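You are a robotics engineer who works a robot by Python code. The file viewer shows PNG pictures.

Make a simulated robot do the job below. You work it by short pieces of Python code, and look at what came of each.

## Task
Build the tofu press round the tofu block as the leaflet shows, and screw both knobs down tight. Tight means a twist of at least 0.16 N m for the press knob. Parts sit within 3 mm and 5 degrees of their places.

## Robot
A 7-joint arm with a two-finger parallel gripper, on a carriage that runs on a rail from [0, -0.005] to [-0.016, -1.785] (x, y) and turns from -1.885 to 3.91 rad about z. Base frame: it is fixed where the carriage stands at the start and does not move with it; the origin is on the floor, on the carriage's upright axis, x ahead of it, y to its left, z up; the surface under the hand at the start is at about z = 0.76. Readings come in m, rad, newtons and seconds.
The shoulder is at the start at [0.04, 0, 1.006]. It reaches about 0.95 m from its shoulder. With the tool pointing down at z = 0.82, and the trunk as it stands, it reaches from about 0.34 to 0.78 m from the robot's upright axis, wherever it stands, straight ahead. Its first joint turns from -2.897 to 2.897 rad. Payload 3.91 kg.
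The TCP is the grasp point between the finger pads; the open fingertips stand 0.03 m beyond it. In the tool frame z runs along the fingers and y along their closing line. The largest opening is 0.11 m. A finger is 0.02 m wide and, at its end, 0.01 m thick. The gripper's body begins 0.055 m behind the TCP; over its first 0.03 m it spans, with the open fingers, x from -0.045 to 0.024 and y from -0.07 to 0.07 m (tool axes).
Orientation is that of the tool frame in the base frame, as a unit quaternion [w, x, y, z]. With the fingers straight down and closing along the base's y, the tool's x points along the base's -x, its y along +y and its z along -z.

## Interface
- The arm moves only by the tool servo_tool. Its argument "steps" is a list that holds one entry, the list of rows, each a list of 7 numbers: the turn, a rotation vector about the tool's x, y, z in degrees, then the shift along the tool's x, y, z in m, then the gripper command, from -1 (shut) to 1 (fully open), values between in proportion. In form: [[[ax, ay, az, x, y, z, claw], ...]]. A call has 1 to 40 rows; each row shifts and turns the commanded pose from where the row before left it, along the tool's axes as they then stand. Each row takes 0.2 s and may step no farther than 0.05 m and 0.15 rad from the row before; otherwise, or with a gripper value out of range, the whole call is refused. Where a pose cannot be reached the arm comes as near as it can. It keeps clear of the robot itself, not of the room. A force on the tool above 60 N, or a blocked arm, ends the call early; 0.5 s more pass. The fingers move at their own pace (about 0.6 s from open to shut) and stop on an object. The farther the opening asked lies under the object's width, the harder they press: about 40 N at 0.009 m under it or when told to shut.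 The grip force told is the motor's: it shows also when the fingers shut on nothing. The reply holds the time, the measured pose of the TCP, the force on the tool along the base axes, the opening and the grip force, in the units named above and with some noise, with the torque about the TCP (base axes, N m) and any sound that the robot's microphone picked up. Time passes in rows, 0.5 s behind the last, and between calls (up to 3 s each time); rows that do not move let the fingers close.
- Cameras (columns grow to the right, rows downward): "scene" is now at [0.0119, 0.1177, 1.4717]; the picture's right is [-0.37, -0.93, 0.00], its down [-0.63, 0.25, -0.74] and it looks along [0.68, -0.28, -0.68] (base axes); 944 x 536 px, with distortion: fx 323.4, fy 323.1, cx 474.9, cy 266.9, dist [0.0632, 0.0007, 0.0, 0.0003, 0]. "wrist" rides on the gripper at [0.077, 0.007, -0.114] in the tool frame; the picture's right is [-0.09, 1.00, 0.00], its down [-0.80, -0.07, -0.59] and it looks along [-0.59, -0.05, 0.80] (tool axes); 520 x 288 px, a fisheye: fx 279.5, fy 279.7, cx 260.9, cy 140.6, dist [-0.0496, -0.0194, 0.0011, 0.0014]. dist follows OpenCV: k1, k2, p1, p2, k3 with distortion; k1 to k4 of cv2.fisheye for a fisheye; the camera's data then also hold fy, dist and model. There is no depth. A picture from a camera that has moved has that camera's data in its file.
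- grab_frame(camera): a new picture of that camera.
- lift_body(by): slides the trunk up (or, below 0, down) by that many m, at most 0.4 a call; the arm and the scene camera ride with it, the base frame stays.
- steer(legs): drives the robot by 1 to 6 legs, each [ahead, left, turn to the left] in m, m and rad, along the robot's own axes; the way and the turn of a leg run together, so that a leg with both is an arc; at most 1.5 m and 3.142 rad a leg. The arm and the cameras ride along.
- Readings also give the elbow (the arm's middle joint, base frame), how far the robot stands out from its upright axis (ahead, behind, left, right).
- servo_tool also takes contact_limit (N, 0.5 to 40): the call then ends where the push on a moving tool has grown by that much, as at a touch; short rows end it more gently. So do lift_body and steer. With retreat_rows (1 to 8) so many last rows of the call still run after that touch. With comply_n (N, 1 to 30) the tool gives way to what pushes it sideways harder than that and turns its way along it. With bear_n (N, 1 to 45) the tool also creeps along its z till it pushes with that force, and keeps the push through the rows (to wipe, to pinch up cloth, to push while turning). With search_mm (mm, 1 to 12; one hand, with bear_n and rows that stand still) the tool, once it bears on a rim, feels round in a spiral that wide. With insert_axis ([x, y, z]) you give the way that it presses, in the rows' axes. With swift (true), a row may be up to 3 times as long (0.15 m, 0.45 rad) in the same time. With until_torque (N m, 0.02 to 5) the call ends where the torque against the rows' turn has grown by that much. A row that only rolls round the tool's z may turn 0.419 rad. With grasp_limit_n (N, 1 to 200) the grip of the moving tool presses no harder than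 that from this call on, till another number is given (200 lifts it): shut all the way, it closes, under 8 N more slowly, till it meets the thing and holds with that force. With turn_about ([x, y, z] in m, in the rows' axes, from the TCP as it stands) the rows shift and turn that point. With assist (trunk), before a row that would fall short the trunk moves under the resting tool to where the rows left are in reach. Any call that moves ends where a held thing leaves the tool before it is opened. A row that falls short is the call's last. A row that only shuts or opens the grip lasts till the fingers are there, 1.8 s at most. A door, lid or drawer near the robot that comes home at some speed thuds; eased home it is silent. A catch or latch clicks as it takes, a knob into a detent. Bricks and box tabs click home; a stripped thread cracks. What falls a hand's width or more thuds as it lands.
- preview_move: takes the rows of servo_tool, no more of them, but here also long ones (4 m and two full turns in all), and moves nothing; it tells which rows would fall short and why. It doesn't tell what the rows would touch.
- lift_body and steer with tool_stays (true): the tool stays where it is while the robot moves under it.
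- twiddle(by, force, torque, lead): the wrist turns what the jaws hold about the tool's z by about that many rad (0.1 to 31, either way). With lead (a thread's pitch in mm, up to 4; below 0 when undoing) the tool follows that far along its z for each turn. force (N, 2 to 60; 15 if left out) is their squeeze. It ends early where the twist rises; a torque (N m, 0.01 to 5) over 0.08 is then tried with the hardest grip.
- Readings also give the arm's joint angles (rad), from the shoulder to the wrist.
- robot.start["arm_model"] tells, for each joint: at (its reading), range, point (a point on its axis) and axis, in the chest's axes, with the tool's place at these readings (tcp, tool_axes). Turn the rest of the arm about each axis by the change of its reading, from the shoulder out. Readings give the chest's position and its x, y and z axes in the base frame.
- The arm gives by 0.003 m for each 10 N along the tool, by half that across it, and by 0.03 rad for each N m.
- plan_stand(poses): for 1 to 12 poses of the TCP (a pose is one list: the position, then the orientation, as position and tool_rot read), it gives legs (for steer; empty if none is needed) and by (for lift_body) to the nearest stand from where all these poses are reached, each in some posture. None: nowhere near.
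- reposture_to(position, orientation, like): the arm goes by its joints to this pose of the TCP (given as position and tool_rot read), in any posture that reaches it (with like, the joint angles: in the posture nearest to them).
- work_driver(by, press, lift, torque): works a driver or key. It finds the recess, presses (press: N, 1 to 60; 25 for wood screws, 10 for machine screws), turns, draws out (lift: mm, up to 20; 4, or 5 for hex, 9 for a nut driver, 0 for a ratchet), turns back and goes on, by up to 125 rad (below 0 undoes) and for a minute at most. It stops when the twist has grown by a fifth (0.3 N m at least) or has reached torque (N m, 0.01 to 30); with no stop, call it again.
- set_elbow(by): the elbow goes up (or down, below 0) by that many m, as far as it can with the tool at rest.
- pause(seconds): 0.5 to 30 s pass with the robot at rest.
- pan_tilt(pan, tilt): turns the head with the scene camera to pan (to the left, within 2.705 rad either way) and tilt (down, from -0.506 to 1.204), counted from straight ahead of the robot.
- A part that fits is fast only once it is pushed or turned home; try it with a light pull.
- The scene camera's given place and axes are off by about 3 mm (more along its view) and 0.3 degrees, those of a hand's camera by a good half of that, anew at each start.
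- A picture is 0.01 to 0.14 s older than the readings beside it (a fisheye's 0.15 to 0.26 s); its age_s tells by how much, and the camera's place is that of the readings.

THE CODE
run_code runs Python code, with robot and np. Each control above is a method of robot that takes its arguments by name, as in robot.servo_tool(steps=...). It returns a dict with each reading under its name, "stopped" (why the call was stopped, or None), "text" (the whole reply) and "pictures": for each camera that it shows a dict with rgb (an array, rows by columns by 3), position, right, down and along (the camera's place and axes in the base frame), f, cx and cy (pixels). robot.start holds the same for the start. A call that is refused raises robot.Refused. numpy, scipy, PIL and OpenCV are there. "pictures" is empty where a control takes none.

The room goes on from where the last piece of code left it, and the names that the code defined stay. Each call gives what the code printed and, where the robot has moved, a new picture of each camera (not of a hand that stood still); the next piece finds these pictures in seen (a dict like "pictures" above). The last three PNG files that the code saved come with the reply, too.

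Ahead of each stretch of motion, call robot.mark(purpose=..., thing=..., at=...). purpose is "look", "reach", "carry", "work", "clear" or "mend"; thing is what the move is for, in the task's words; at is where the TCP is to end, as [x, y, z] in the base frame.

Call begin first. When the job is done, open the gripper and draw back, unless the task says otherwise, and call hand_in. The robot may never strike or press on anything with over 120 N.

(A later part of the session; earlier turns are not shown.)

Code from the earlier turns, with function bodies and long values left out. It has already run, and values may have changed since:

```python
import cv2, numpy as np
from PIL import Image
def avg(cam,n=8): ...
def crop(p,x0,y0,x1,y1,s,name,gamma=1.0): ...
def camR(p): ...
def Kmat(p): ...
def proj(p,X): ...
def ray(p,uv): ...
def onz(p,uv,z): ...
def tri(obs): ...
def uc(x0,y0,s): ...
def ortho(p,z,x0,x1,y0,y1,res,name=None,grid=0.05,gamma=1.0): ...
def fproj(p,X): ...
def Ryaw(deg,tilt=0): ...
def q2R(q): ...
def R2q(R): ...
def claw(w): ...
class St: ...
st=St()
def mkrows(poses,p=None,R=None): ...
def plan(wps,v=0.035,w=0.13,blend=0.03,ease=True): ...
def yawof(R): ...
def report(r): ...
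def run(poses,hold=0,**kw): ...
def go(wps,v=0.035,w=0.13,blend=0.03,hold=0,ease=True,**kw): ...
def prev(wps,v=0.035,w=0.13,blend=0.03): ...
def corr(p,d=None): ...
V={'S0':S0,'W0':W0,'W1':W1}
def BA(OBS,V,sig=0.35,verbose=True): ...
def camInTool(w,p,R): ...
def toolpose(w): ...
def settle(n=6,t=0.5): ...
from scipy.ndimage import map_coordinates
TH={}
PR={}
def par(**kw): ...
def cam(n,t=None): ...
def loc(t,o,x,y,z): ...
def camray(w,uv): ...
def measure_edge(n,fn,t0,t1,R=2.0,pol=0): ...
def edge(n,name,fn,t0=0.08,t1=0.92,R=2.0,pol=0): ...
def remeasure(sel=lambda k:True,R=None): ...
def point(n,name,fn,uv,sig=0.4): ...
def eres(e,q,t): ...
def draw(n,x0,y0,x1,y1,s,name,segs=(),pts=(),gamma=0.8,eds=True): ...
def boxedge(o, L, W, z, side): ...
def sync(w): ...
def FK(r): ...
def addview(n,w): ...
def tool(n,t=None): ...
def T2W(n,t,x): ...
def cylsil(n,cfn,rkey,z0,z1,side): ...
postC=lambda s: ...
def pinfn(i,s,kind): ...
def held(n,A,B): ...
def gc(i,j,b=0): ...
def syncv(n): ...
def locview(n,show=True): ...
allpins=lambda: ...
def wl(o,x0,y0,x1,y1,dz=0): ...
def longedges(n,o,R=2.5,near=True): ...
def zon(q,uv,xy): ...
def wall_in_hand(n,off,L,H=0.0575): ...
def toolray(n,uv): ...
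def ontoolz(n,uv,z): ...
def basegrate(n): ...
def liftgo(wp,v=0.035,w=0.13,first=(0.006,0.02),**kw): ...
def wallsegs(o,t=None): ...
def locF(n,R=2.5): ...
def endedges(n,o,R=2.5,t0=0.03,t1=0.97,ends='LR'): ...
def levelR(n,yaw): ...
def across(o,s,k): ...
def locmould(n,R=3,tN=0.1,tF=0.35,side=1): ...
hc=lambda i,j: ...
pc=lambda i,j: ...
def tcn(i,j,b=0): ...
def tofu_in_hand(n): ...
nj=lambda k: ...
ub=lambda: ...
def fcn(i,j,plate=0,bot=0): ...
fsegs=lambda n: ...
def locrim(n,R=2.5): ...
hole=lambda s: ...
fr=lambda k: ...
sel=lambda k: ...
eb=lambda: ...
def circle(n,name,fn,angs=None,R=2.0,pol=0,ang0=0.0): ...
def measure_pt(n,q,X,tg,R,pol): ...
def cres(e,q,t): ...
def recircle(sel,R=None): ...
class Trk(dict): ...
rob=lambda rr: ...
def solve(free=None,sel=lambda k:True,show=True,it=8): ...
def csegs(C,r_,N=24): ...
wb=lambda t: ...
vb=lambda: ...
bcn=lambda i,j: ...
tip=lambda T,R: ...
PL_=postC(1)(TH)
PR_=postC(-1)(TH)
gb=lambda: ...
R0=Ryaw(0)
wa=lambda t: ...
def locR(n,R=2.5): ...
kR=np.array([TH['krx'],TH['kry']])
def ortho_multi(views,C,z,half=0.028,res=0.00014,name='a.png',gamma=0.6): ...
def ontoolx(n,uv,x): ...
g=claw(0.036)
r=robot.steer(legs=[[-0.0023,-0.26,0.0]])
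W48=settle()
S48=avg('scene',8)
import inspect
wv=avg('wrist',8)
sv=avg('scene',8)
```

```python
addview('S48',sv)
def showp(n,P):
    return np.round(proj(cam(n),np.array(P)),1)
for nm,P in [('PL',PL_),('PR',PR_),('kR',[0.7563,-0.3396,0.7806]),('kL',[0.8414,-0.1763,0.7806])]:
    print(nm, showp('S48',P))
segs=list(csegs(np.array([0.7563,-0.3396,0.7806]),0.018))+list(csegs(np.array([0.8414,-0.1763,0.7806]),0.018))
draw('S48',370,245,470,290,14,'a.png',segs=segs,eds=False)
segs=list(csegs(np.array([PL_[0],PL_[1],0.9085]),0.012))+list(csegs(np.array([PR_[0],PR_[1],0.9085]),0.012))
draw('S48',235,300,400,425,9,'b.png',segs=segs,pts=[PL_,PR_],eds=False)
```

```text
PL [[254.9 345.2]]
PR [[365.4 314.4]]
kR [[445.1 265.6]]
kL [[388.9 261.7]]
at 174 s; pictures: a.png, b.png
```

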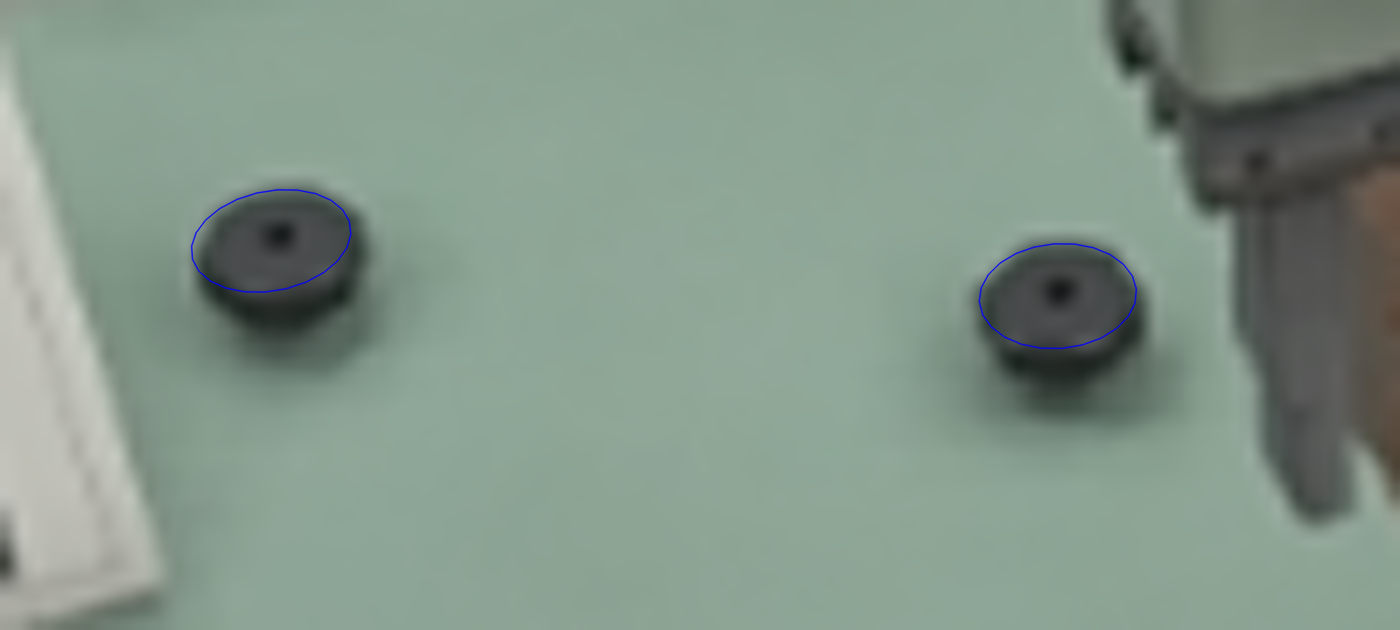

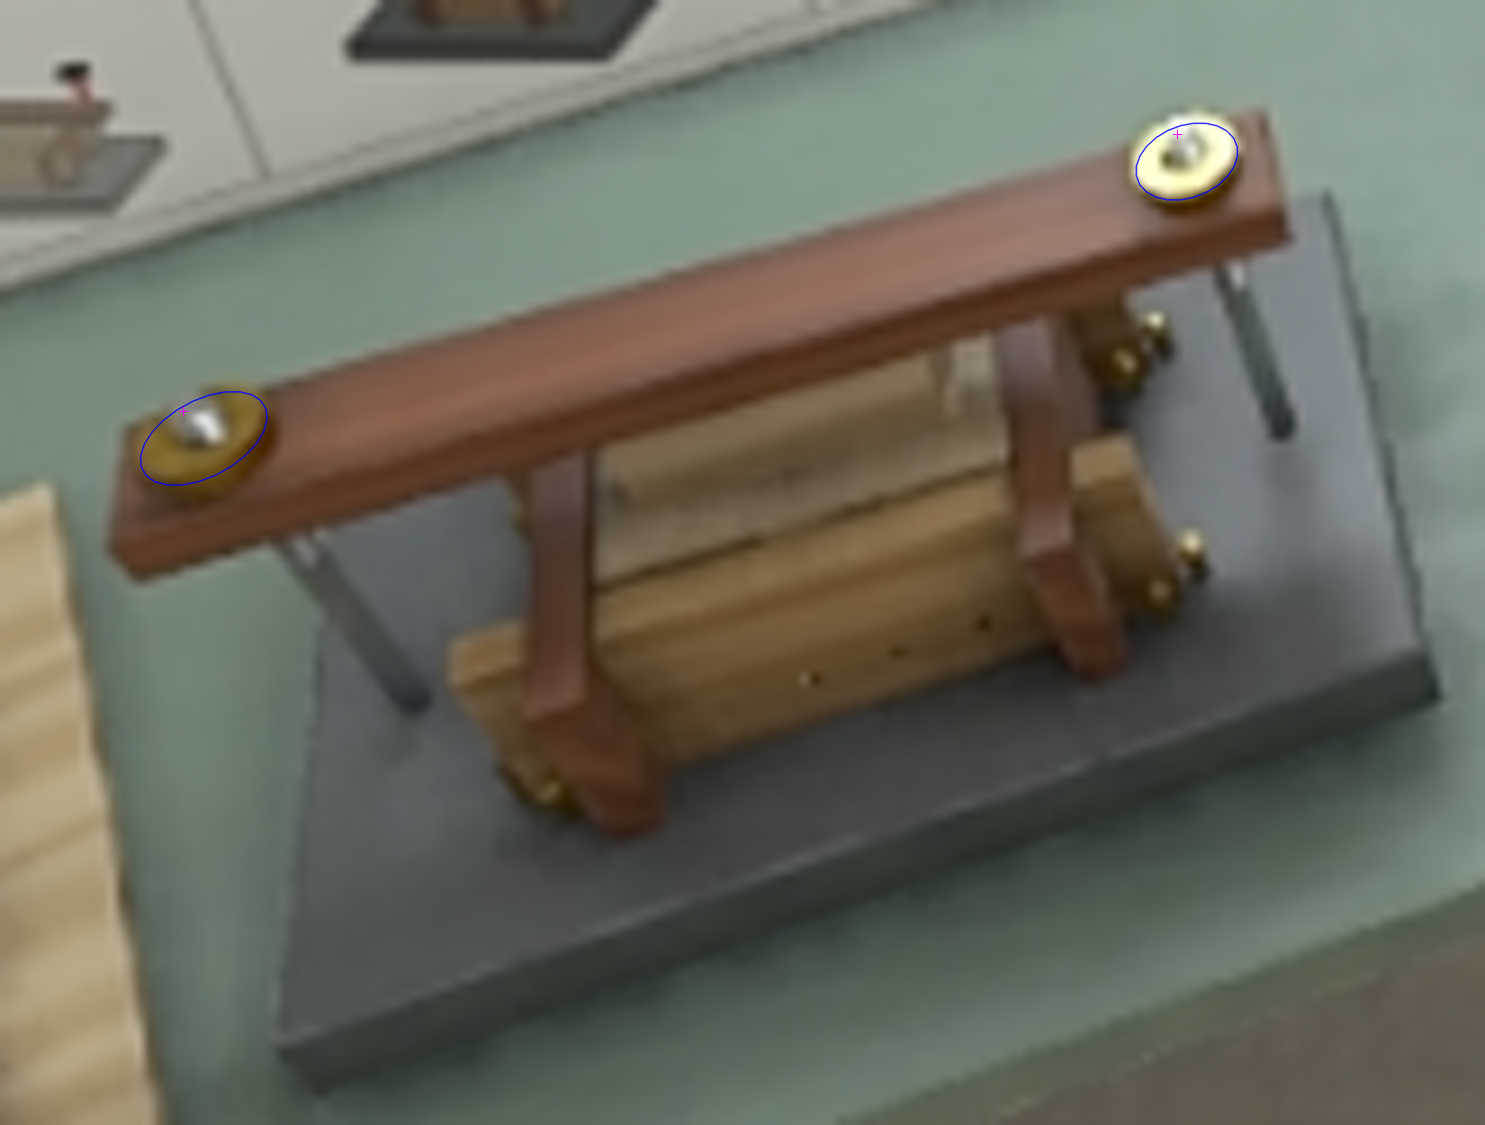

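```python
print(kR)
robot.mark(purpose='reach',thing='press knob',at=[0.7563,-0.3396,0.798])
Rk=Ryaw(1)
wps=[(np.array([0.7563,-0.3396,0.875]),Rk,claw(0.052)),(np.array([0.7563,-0.3396,0.828]),Rk,claw(0.052))]
r=go(wps)
W49=settle(); addview('W49',W49)
print(tool('W49'))
segs=list(csegs(np.array([0.7563,-0.3396,0.7806]),0.017))
draw('W49',160,20,360,180,7,'a.png',segs=segs,pts=[np.array([0.7563,-0.3396,0.7806])],eds=False)
```

```text
[ 0.7563 -0.3396]
t 176.4 pos [0.756, -0.3413, 0.8259] err mm [-0.3 -1.7 -2.1] rot err deg [-0.    0.23 -0.2 ] F [-0.3, -0.1, 0.6] T [0.02, 0.03, 0.02] w 0.052 gf 0.0 stopped None
    ['joint angles: [0.101, 1.21, -0.033, 0.672, 0.033, 1.264, -0.134]', "joints allow a turn about the tool's z of: [3.316, -2.967]", 'chest position: [-0.0025, -0.262, 1.0061]', 'stops so far: 1, the hardest at 106 N']
settled [ 0.7573 -0.3396  0.8281] yaw 0.86 err mm [1.  0.  0.1] rot err [ 0.03  0.07 -0.14] F [-0.18, 0.03, 0.18] w 0.052 gf 0.2
(array([ 0.7573, -0.3396,  0.8281]), array([[-0.9999, -0.0151, -0.0012],
       [-0.0151,  0.9999,  0.0005],
       [ 0.0012,  0.0005, -1.    ]]))
at 177 s; pictures: scene, wrist, a.png
```

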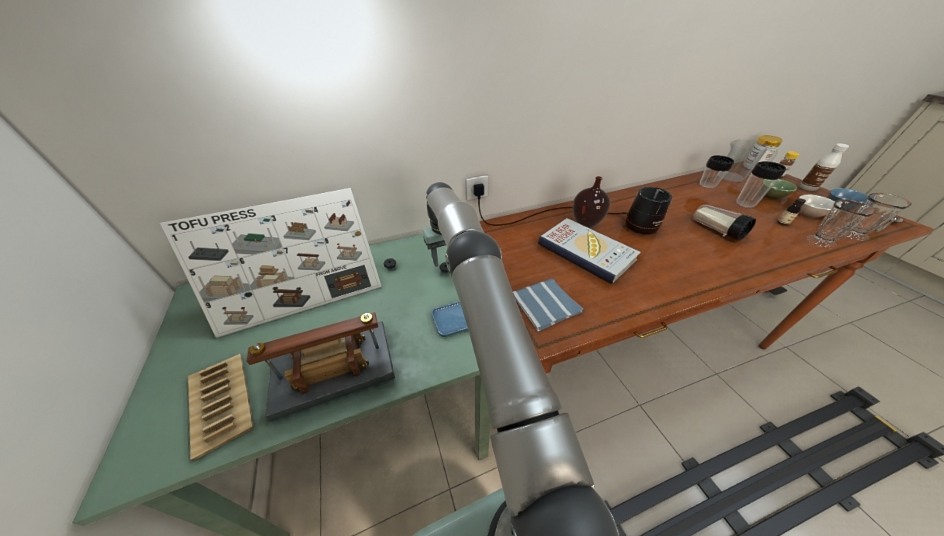

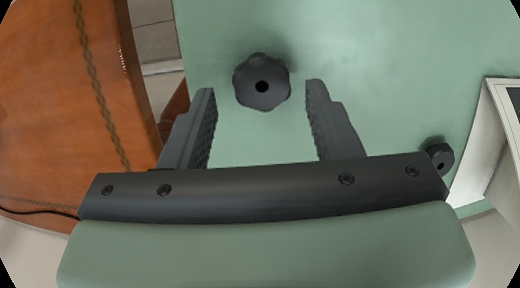

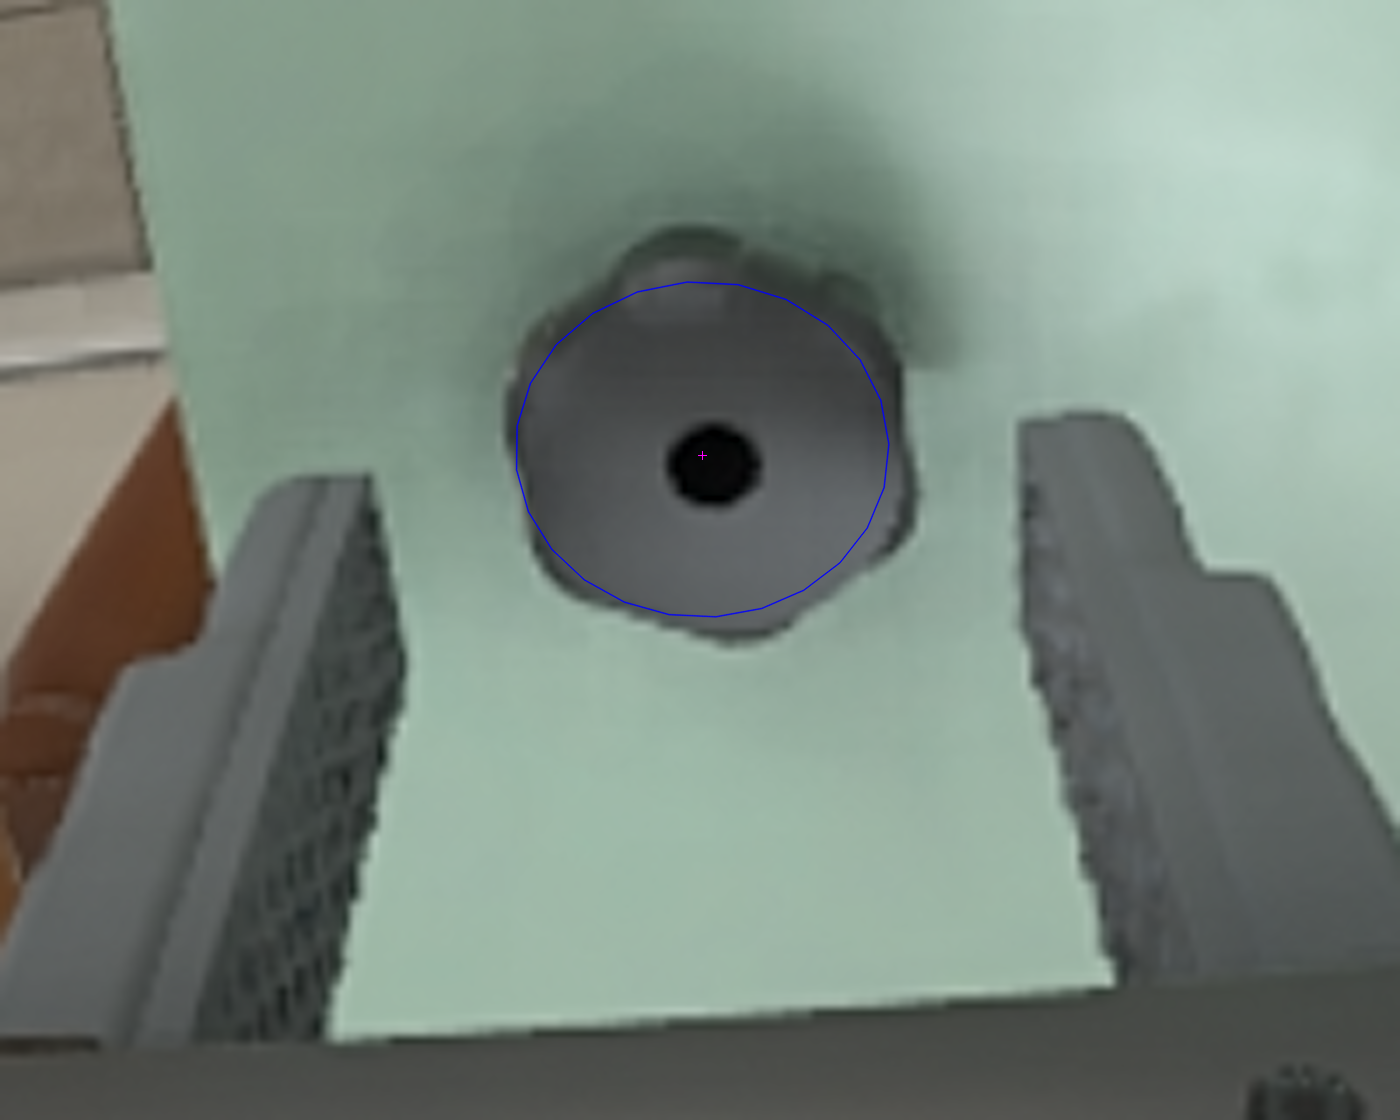

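```python
f=uc(160,20,7)
c=cam('W49')
for z in [0.778,0.7806,0.783]:
    print(z, onz(c,f(714,465),z), [np.round(onz(c,f(*q),z),4) for q in [(667,465),(762,465),(714,422),(714,508)]])
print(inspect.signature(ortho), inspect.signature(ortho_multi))
def orth(n,C,z,half=0.03,px=900,name='o.png',gamma=0.6,lines=()):
    c=cam(n)
    xs=np.linspace(half,-half,px); ys=np.linspace(half,-half,px)
    Xg,Yg=np.meshgrid(xs,ys,indexing='ij')
    P=np.stack([C[0]+Xg,C[1]+Yg,np.full_like(Xg,z)],-1).reshape(-1,3)
    uv=proj(c,P).reshape(px,px,2).astype(np.float32)
    im=cv2.remap(np.float32(c['rgb']),uv[...,0],uv[...,1],cv2.INTER_CUBIC)
    im=np.uint8(255*np.clip(im/255,0,1)**gamma).copy()
    for k in range(-int(half*200),int(half*200)+1):
        q=int(px/2+k*0.005/half*px/2)
        cv2.line(im,(q,0),(q,10),(255,0,0),1); cv2.line(im,(0,q),(10,q),(255,0,0),1)
    cv2.line(im,(px//2,0),(px//2,px),(255,255,0),1); cv2.line(im,(0,px//2),(px,px//2),(255,255,0),1)
    Image.fromarray(im).save(name)
kc=onz(c,f(714,465),0.7806)
orth('W49',kc,0.7795)
```

```text
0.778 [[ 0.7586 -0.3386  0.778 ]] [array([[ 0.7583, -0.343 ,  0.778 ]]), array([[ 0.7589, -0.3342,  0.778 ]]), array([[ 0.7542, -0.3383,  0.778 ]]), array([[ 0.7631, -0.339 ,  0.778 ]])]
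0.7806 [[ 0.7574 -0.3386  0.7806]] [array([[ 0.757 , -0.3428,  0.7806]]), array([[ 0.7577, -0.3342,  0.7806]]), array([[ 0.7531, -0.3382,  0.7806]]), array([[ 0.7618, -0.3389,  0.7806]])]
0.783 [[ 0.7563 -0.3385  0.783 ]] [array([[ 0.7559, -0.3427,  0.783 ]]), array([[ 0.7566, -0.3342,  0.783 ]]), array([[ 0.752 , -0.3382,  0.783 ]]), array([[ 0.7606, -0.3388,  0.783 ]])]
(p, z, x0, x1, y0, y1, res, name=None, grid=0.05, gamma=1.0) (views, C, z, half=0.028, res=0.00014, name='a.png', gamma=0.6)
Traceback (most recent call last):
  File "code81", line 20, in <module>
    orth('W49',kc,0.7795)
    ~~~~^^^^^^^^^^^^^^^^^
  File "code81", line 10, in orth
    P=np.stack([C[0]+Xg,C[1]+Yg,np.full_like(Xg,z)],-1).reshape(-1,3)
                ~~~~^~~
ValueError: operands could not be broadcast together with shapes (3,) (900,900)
at 177 s; pictures: none, as the robot has not moved
```

```python
kc=onz(c,f(714,465),0.7806)[0]
orth('W49',kc,0.7795)
draw('W49',410,125,470,185,14,'b.png',eds=False,gamma=0.5)
```

```text
at 177 s; pictures: o.png, b.png
```

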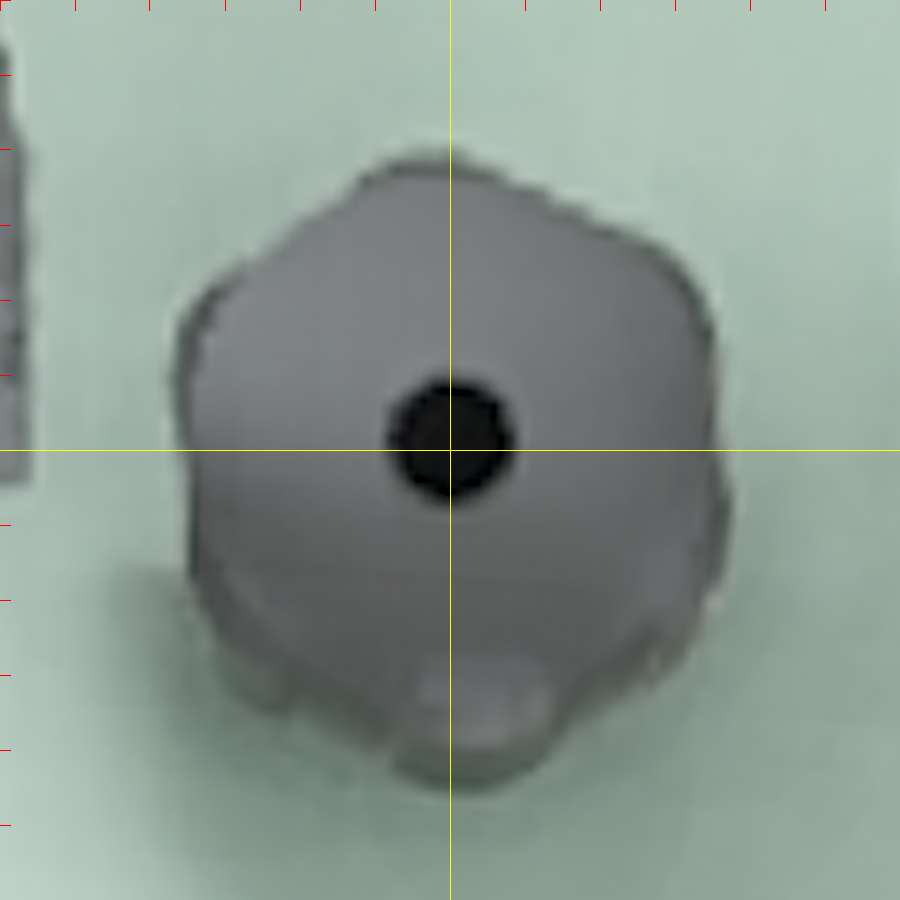

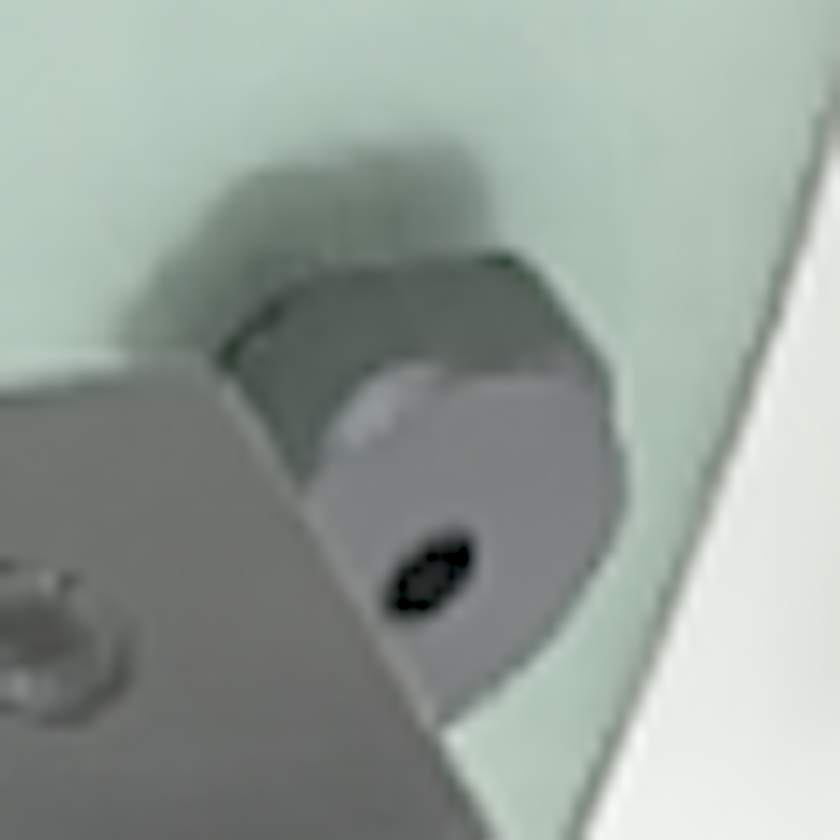

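```python
pT,_=tool('W49')
d=kc-pT
tg=np.array([st.p[0]+d[0],st.p[1]+d[1],0.7958])
Rk=Ryaw(4.3)
print(tg)
r=run([(np.array([tg[0],tg[1],0.818]),Rk,claw(0.052)),(np.array([tg[0],tg[1],0.806]),Rk,claw(0.050)),(tg,Rk,claw(0.048))],contact_limit=8)
if r['stopped'] is None:
    r=run([(tg,Rk,-1)])
    W50=settle(); addview('W50',W50)
    draw('W50',160,20,360,180,7,'a.png',eds=False)
```

```text
[ 0.7564 -0.3386  0.7958]
t 178.7 pos [0.7559, -0.3387, 0.7948] err mm [-0.5 -0.1 -1. ] rot err deg [-0.    0.11 -0.06] F [1.3, -0.2, 0.0] T [0.01, 0.03, 0.03] w 0.048 gf 0.0 stopped None
    ['joint angles: [0.101, 1.25, -0.023, 0.679, 0.024, 1.215, -0.188]', "joints allow a turn about the tool's z of: [3.316, -2.967]", 'chest position: [-0.0026, -0.262, 1.0061]', 'stops so far: 1, the hardest at 106 N']
t 179.8 pos [0.7559, -0.3389, 0.7945] err mm [-0.5 -0.3 -1.3] rot err deg [-0.    0.11 -0.06] F [-0.1, -0.3, 0.2] T [-0.02, -0.01, 0.02] w 0.0354 gf 39.9 stopped None
    ['mean force: [-0.1, -0.26, -0.17]', 'joint angles: [0.103, 1.251, -0.023, 0.677, 0.024, 1.216, -0.188]', "joints allow a turn about the tool's z of: [3.316, -2.967]", 'chest position: [-0.0025, -0.262, 1.0061]', 'stops so far: 1, the hardest at 106 N']
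settled [ 0.7565 -0.3385  0.7946] yaw 4.31 err mm [ 0.   0.  -1.2] rot err [0.07 0.17 0.01] F [-0.09, 0.02, 0.07] w 0.0354 gf 40.4
at 180 s; pictures: scene, wrist, a.png
```

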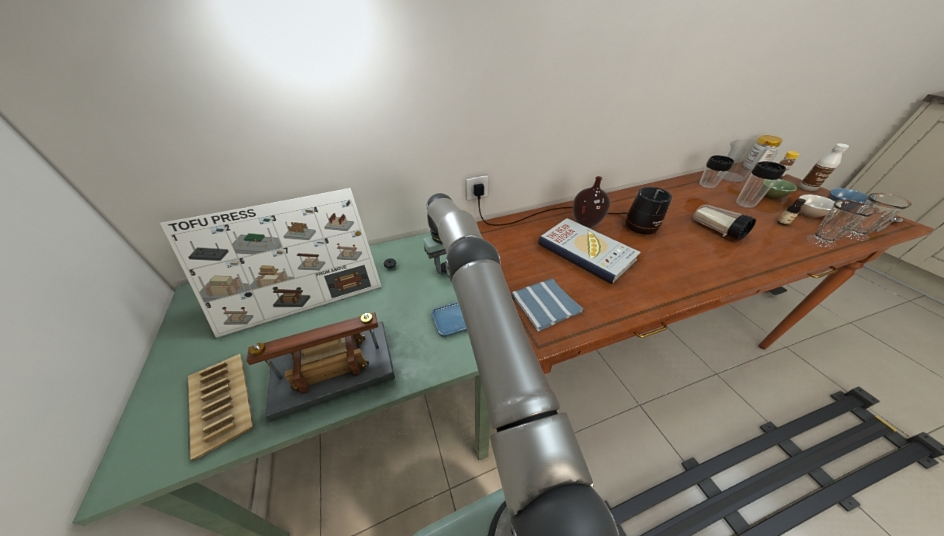

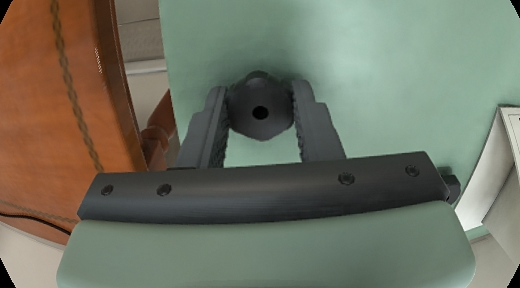

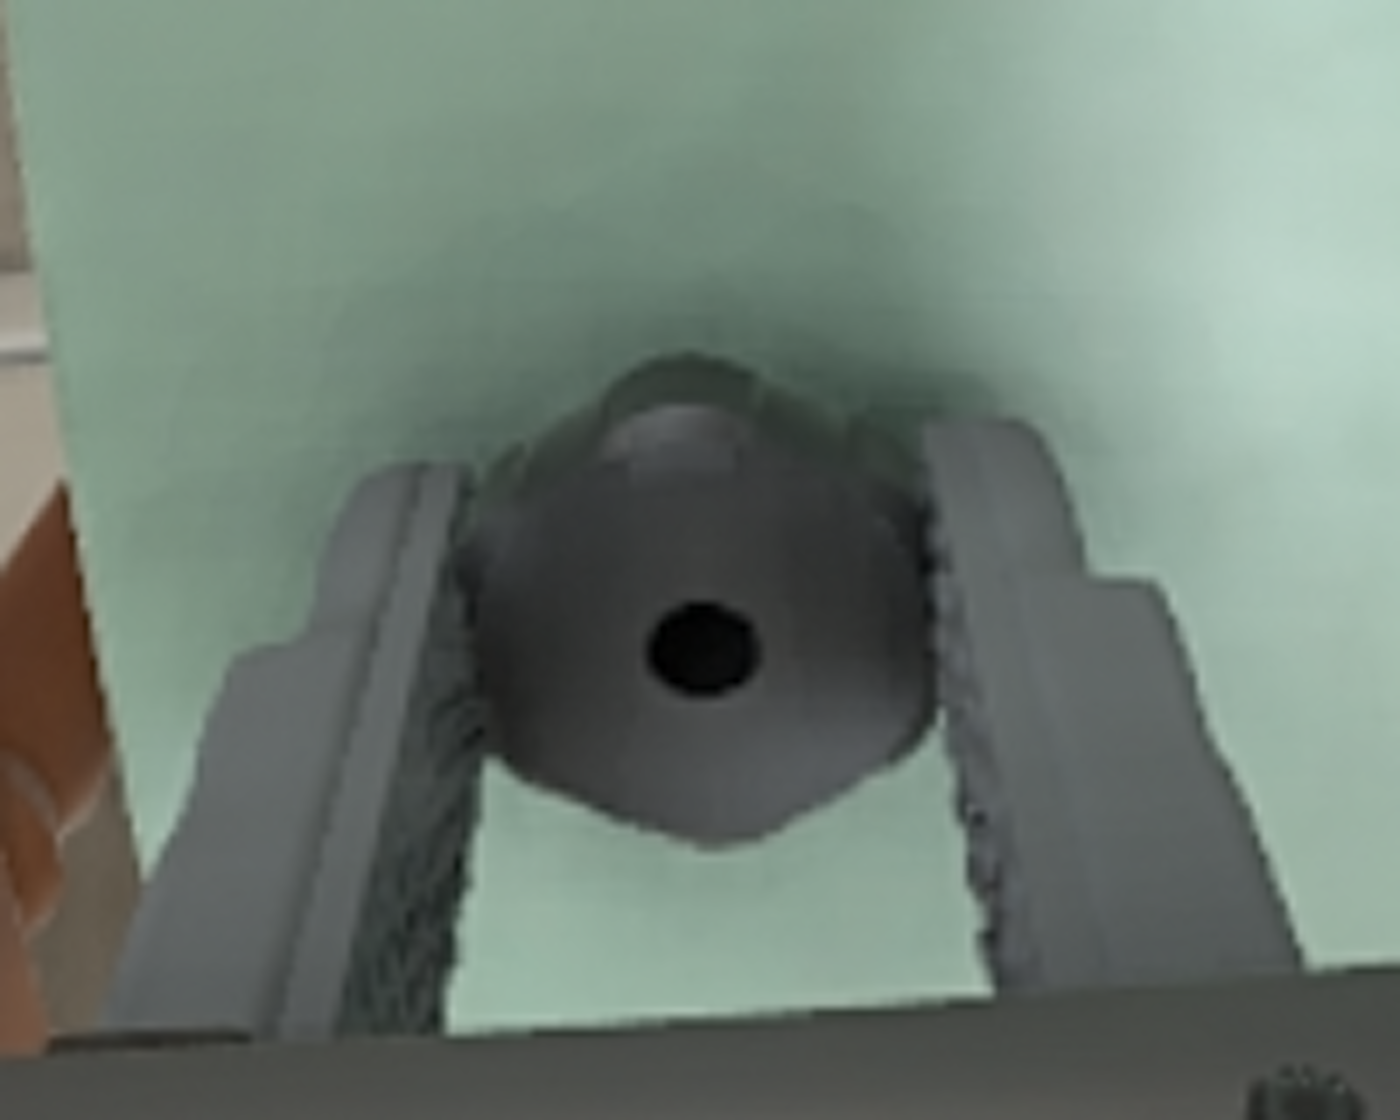

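```python
def darkblob(n,uv0,R=11):
    im=V[n]['rgb'].astype(np.float32).mean(2)
    angs=np.radians(np.arange(0,360,10)); out=[]
    for a in angs:
        ss=np.arange(0,R,0.1); g=np.array(uv0)+np.outer(ss,[np.cos(a),np.sin(a)])
        pr=map_coordinates(im,[g[:,1],g[:,0]],order=3)
        lo=pr[:15].mean(); d=pr[10:]-pr[:-10]; i=d.argmax()+5; hi=pr[min(i+22,len(pr)-1)]
        th=(lo+hi)/2; j=np.argmax(pr>th); out.append(g[j])
    return np.array(out)
def fitc(P):
    A=np.c_[2*P[:,:2],np.ones(len(P))]; s=np.linalg.lstsq(A,(P[:,:2]**2).sum(1),rcond=None)[0]; return s[:2],np.sqrt(s[2]+s[0]**2+s[1]**2)
h49=darkblob('W49',np.ravel(f(714,465))); h50=darkblob('W50',np.ravel(f(704,649)),13)
for z in [0.777,0.779,0.7806,0.782,0.784,0.786]:
    a=fitc(onz(cam('W49'),h49,z)); b=fitc(onz(cam('W50'),h50,z))
    print(z,np.round(a[0],4),round(a[1]*1e3,2),np.round(b[0],4),round(b[1]*1e3,2))
for tz in [0.010,0.012,0.014,0.016]:
    b=fitc(ontoolz('W50',h50,tz)); print(tz,np.round(b[0]*1e3,2),round(b[1]*1e3,2))
# far outline of the head in the tool frame
pts=[(490,755),(600,803),(718,848),(830,800),(935,725)]
for tz in [0.012,0.014,0.016]:
    print(tz,np.round(ontoolz('W50',np.array([np.ravel(f(*q)) for q in pts]),tz)[:,:2]*1e3,1).tolist())
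```

```text
0.777 [ 0.7592 -0.3387] 4.39 [ 0.7584 -0.3386] 4.42
0.779 [ 0.7582 -0.3387] 4.34 [ 0.7573 -0.3386] 4.35
0.7806 [ 0.7575 -0.3386] 4.29 [ 0.7563 -0.3385] 4.3
0.782 [ 0.7568 -0.3386] 4.26 [ 0.7555 -0.3385] 4.25
0.784 [ 0.7559 -0.3385] 4.2 [ 0.7543 -0.3385] 4.18
0.786 [ 0.7549 -0.3384] 4.15 [ 0.7531 -0.3385] 4.12
0.01 [2.48 0.19] 4.17
0.012 [1.29 0.08] 4.23
0.014 [ 0.1  -0.02] 4.3
0.016 [-1.08 -0.13] 4.37
0.012 [[-6.5, -17.3], [-11.9, -9.3], [-17.2, -0.4], [-13.3, 8.8], [-6.9, 17.3]]
0.014 [[-7.9, -17.7], [-13.3, -9.5], [-18.6, -0.5], [-14.7, 8.9], [-8.2, 17.5]]
0.016 [[-9.2, -18.0], [-14.7, -9.8], [-20.1, -0.6], [-16.1, 8.9], [-9.6, 17.7]]
at 180 s; pictures: none, as the robot has not moved
```

```python
robot.mark(purpose='carry',thing='press knob',at=[0.5196,-0.0892,0.951])
st.g=-1
R120=Ryaw(120)
wps=[(np.array([0.750,-0.333,0.86]),Ryaw(15),-1),(np.array([0.60,-0.175,1.005]),Ryaw(80),-1),(np.array([PR_[0],PR_[1],1.015]),R120,-1)]
p0=st.p.copy()
ps=[(p0+[0,0,d],st.R,-1) for d in (0.006,0.02)]; st.p=ps[-1][0]; ps+=plan(wps,v=0.035,w=0.14); st.p=p0
print(len(ps))
pv=robot.preview_move(steps=[mkrows(ps)]); print(pv['text'])
```

```text
18
every row is in reach
at 180 s; pictures: scene, wrist
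```

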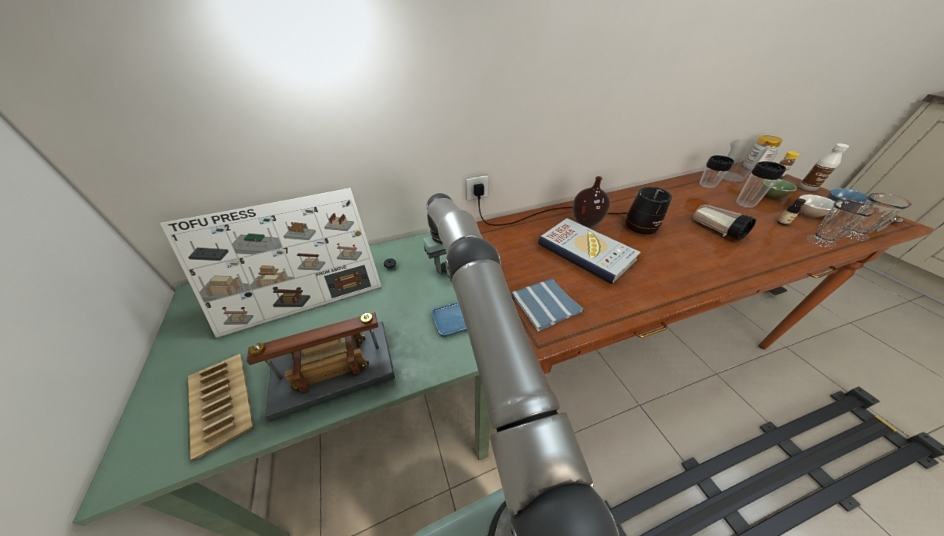

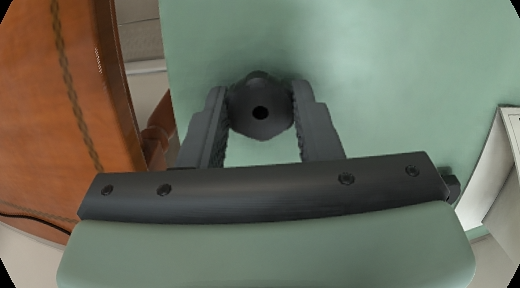

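```python
r=run(ps)
W51=settle(); addview('W51',W51)
def scene_segs():
    S=[]
    for s_ in 'FNLR':
        try: S.append(boxedge('G','EL','EW','Gz',s_)(TH)); S.append(boxedge('b','bL','bW','bz',s_)(TH))
        except Exception as e: print(e)
    for P in (PL_,PR_):
        S+=list(csegs(np.array([P[0],P[1],0.9085]),0.012))+list(csegs(np.array(P),0.0032))
    return S
draw('W51',110,0,410,170,5,'a.png',segs=scene_segs(),eds=False)
draw('W51',225,30,295,100,16,'b.png',segs=scene_segs(),eds=False)
```

```text
t 184.3 pos [0.5196, -0.09, 1.0135] err mm [-0.  -0.8 -1.5] rot err deg [0.07 0.35 0.16] F [0.9, -0.4, -0.4] T [0.03, -0.01, 0.01] w 0.0354 gf 40.0 stopped None
    ['joint angles: [0.024, 0.408, 0.473, 1.662, -0.197, 1.127, -1.592]', "joints allow a turn about the tool's z of: [5.585, -2.094]", 'chest position: [-0.0026, -0.262, 1.0061]', 'stops so far: 1, the hardest at 106 N']
settled [ 0.5185 -0.0911  1.0143] yaw 120.09 err mm [-1.1 -1.9 -0.7] rot err [0.08 0.44 0.1 ] F [-0.13, 0.28, -0.54] w 0.0354 gf 40.3
at 185 s; pictures: scene, wrist, a.png, b.png
```

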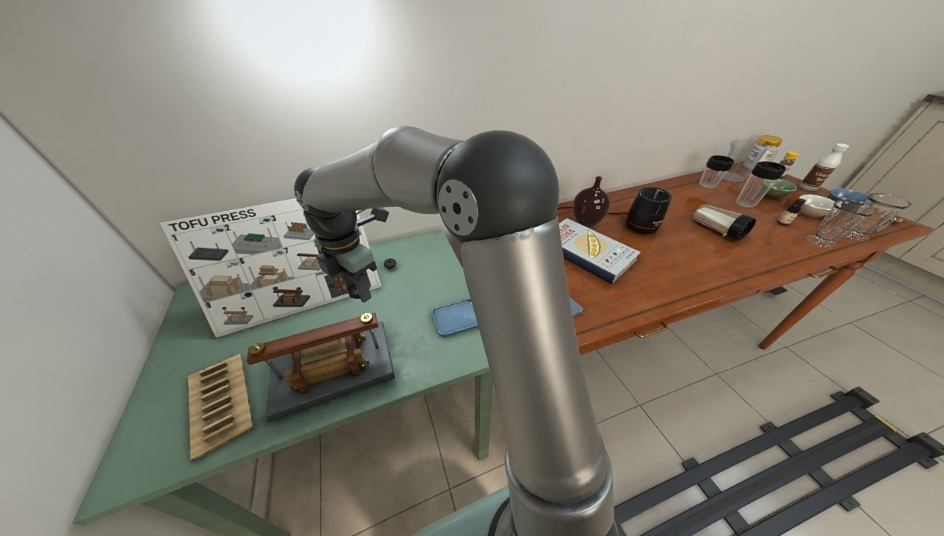

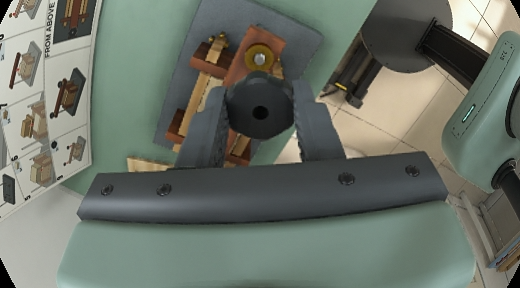

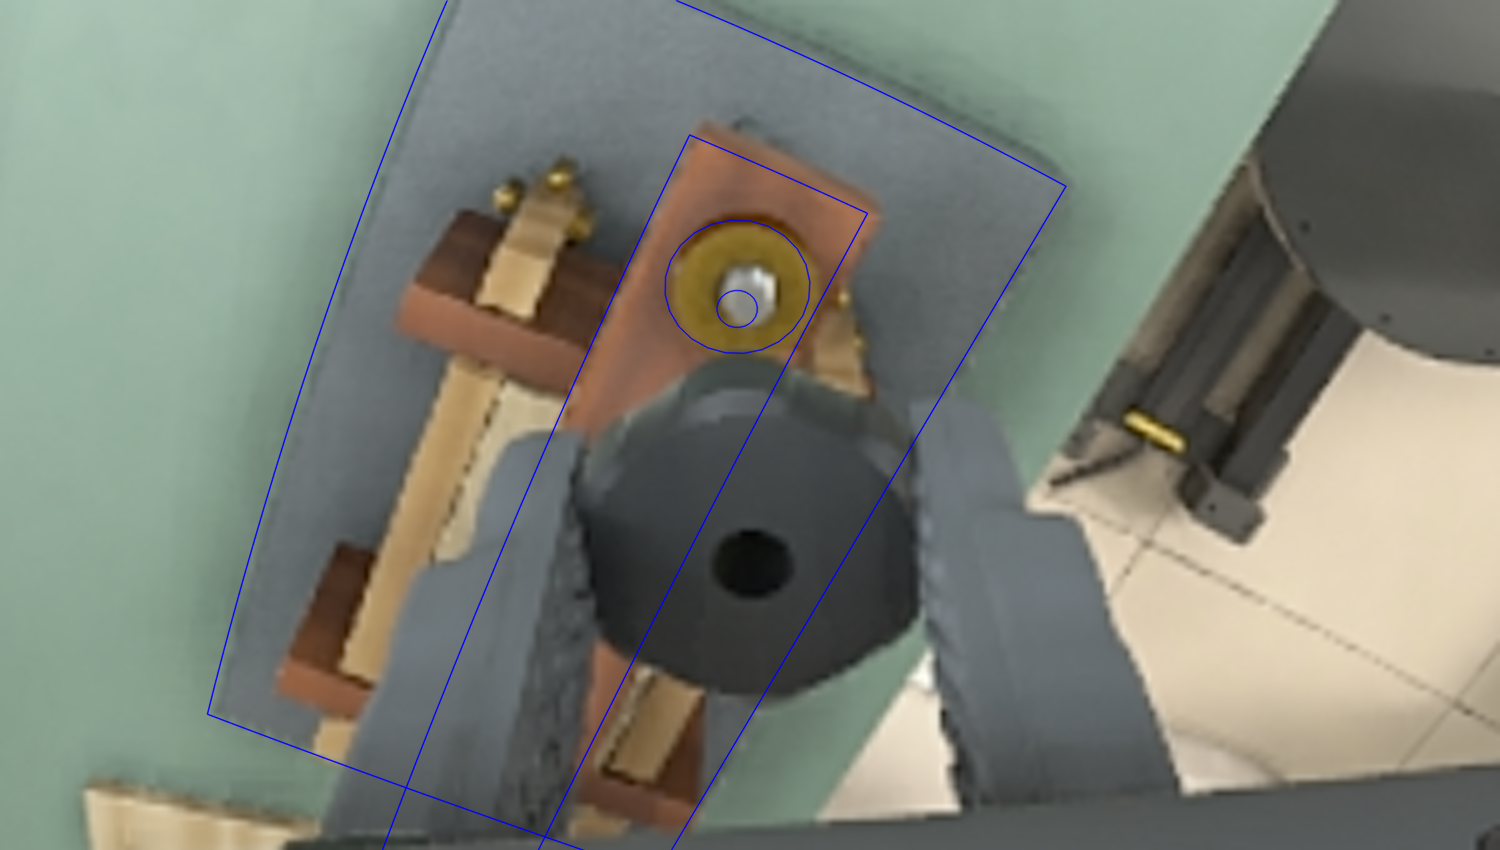

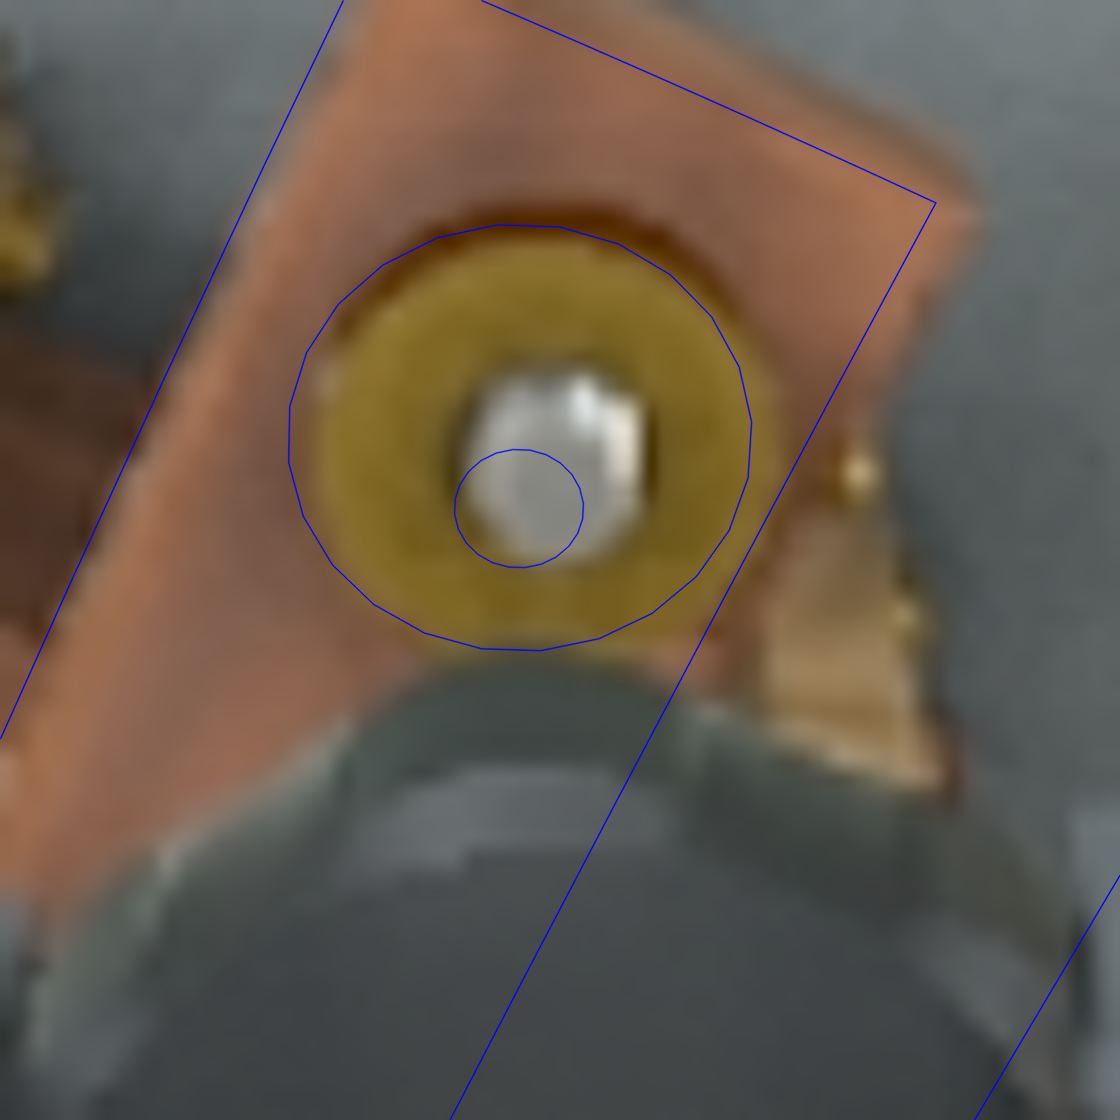

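```python
n='W51'
for i in range(3): PR['%s_%d'%(n,i)]=(0.,0.002)
for i in range(3,6): PR['%s_%d'%(n,i)]=(0.,0.002)
def locR120(n,R=3.0):
    edge(n,'baseF',boxedge('b','bL','bW','bz','F'),0.15,0.85,R)
    edge(n,'baseN',boxedge('b','bL','bW','bz','N'),0.03,0.22,R)
    edge(n,'baseR',boxedge('b','bL','bW','bz','R'),0.05,0.55,R)
    edge(n,'GF',boxedge('G','EL','EW','Gz','F'),0.02,0.2,R)
    edge(n,'GN',boxedge('G','EL','EW','Gz','N'),0.01,0.08,R)
    edge(n,'GR',boxedge('G','EL','EW','Gz','R'),0.1,0.9,R)
for s_ in 'FNLR': print(s_,np.round(boxedge('b','bL','bW','bz',s_)(TH),4).tolist(),np.round(boxedge('G','EL','EW','Gz',s_)(TH),4).tolist())
g_=uc(225,30,16)
for z in [0.915,0.917,0.9187]:
    print(z,onz(cam(n),g_(553,505),z))
print('washer',onz(cam(n),g_(550,455),0.9085), tool(n)[0])
```

```text
F [[0.5987, -0.1143, 0.7903], [0.6012, 0.1437, 0.7903]] [[0.5371, -0.1083, 0.8999], [0.5383, 0.1395, 0.8999]]
N [[0.4401, -0.1127, 0.7903], [0.4427, 0.1453, 0.7903]] [[0.5043, -0.1081, 0.8999], [0.5055, 0.1397, 0.8999]]
L [[0.4427, 0.1453, 0.7903], [0.6012, 0.1437, 0.7903]] [[0.5055, 0.1397, 0.8999], [0.5383, 0.1395, 0.8999]]
R [[0.4401, -0.1127, 0.7903], [0.5987, -0.1143, 0.7903]] [[0.5043, -0.1081, 0.8999], [0.5371, -0.1083, 0.8999]]
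0.915 [[ 0.5176 -0.0888  0.915 ]]
0.917 [[ 0.5179 -0.0895  0.917 ]]
0.9187 [[ 0.5182 -0.09    0.9187]]
washer [[ 0.5178 -0.0891  0.9085]] [ 0.5185 -0.0911  1.0143]
at 185 s; pictures: none, as the robot has not moved
```

```python
def locR120(n,R=3.0,wash=True):
    edge(n,'baseF',boxedge('b','bL','bW','bz','F'),0.12,0.9,R)
    edge(n,'baseN',boxedge('b','bL','bW','bz','N'),0.04,0.25,R)
    edge(n,'baseR',boxedge('b','bL','bW','bz','R'),0.08,0.5,R)
    edge(n,'baseL',boxedge('b','bL','bW','bz','L'),0.75,0.95,R)
    edge(n,'GF',boxedge('G','EL','EW','Gz','F'),0.02,0.15,R)
    edge(n,'GN',boxedge('G','EL','EW','Gz','N'),0.01,0.06,R)
    edge(n,'GR',boxedge('G','EL','EW','Gz','R'),0.15,0.85,R)
locR120(n); locview(n); remeasure(lambda k:k[0]==n,R=1.8); locview(n)
print([round(TH['%s_%d'%(n,i)]*1e3,2) for i in range(6)])
draw('W51',110,0,410,170,5,'a.png',segs=scene_segs())
draw('W51',225,30,295,100,16,'b.png',segs=scene_segs())
for z in [0.915,0.917,0.9187]:
    print(z,onz(cam(n),g_(553,505),z))
print('washer',onz(cam(n),g_(550,455),0.9085), tool(n)[0])
```

```text
off: [('W51', 'GF', 0.9), ('W51', 'GN', -0.9)]
W51 tool [ 0.5197 -0.0901  1.0139] yaw 120.05 z axis [-0.0072  0.0014 -1.    ] corr mm [ 1.1955  1.0028 -0.351 ]

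off: [('W51', 'GF', 0.9), ('W51', 'GN', -0.9)]
W51 tool [ 0.5198 -0.0899  1.0139] yaw 120.05 z axis [-0.0071  0.0013 -1.    ] corr mm [ 1.229   1.1501 -0.3819]
[np.float64(-1.49), np.float64(0.26), np.float64(0.61), np.float64(-0.45), np.float64(0.83), np.float64(-0.34)]
0.915 [[ 0.5189 -0.0878  0.915 ]]
0.917 [[ 0.5192 -0.0885  0.917 ]]
0.9187 [[ 0.5195 -0.089   0.9187]]
washer [[ 0.5192 -0.0881  0.9085]] [ 0.5198 -0.0899  1.0139]
at 185 s; pictures: a.png, b.png
```

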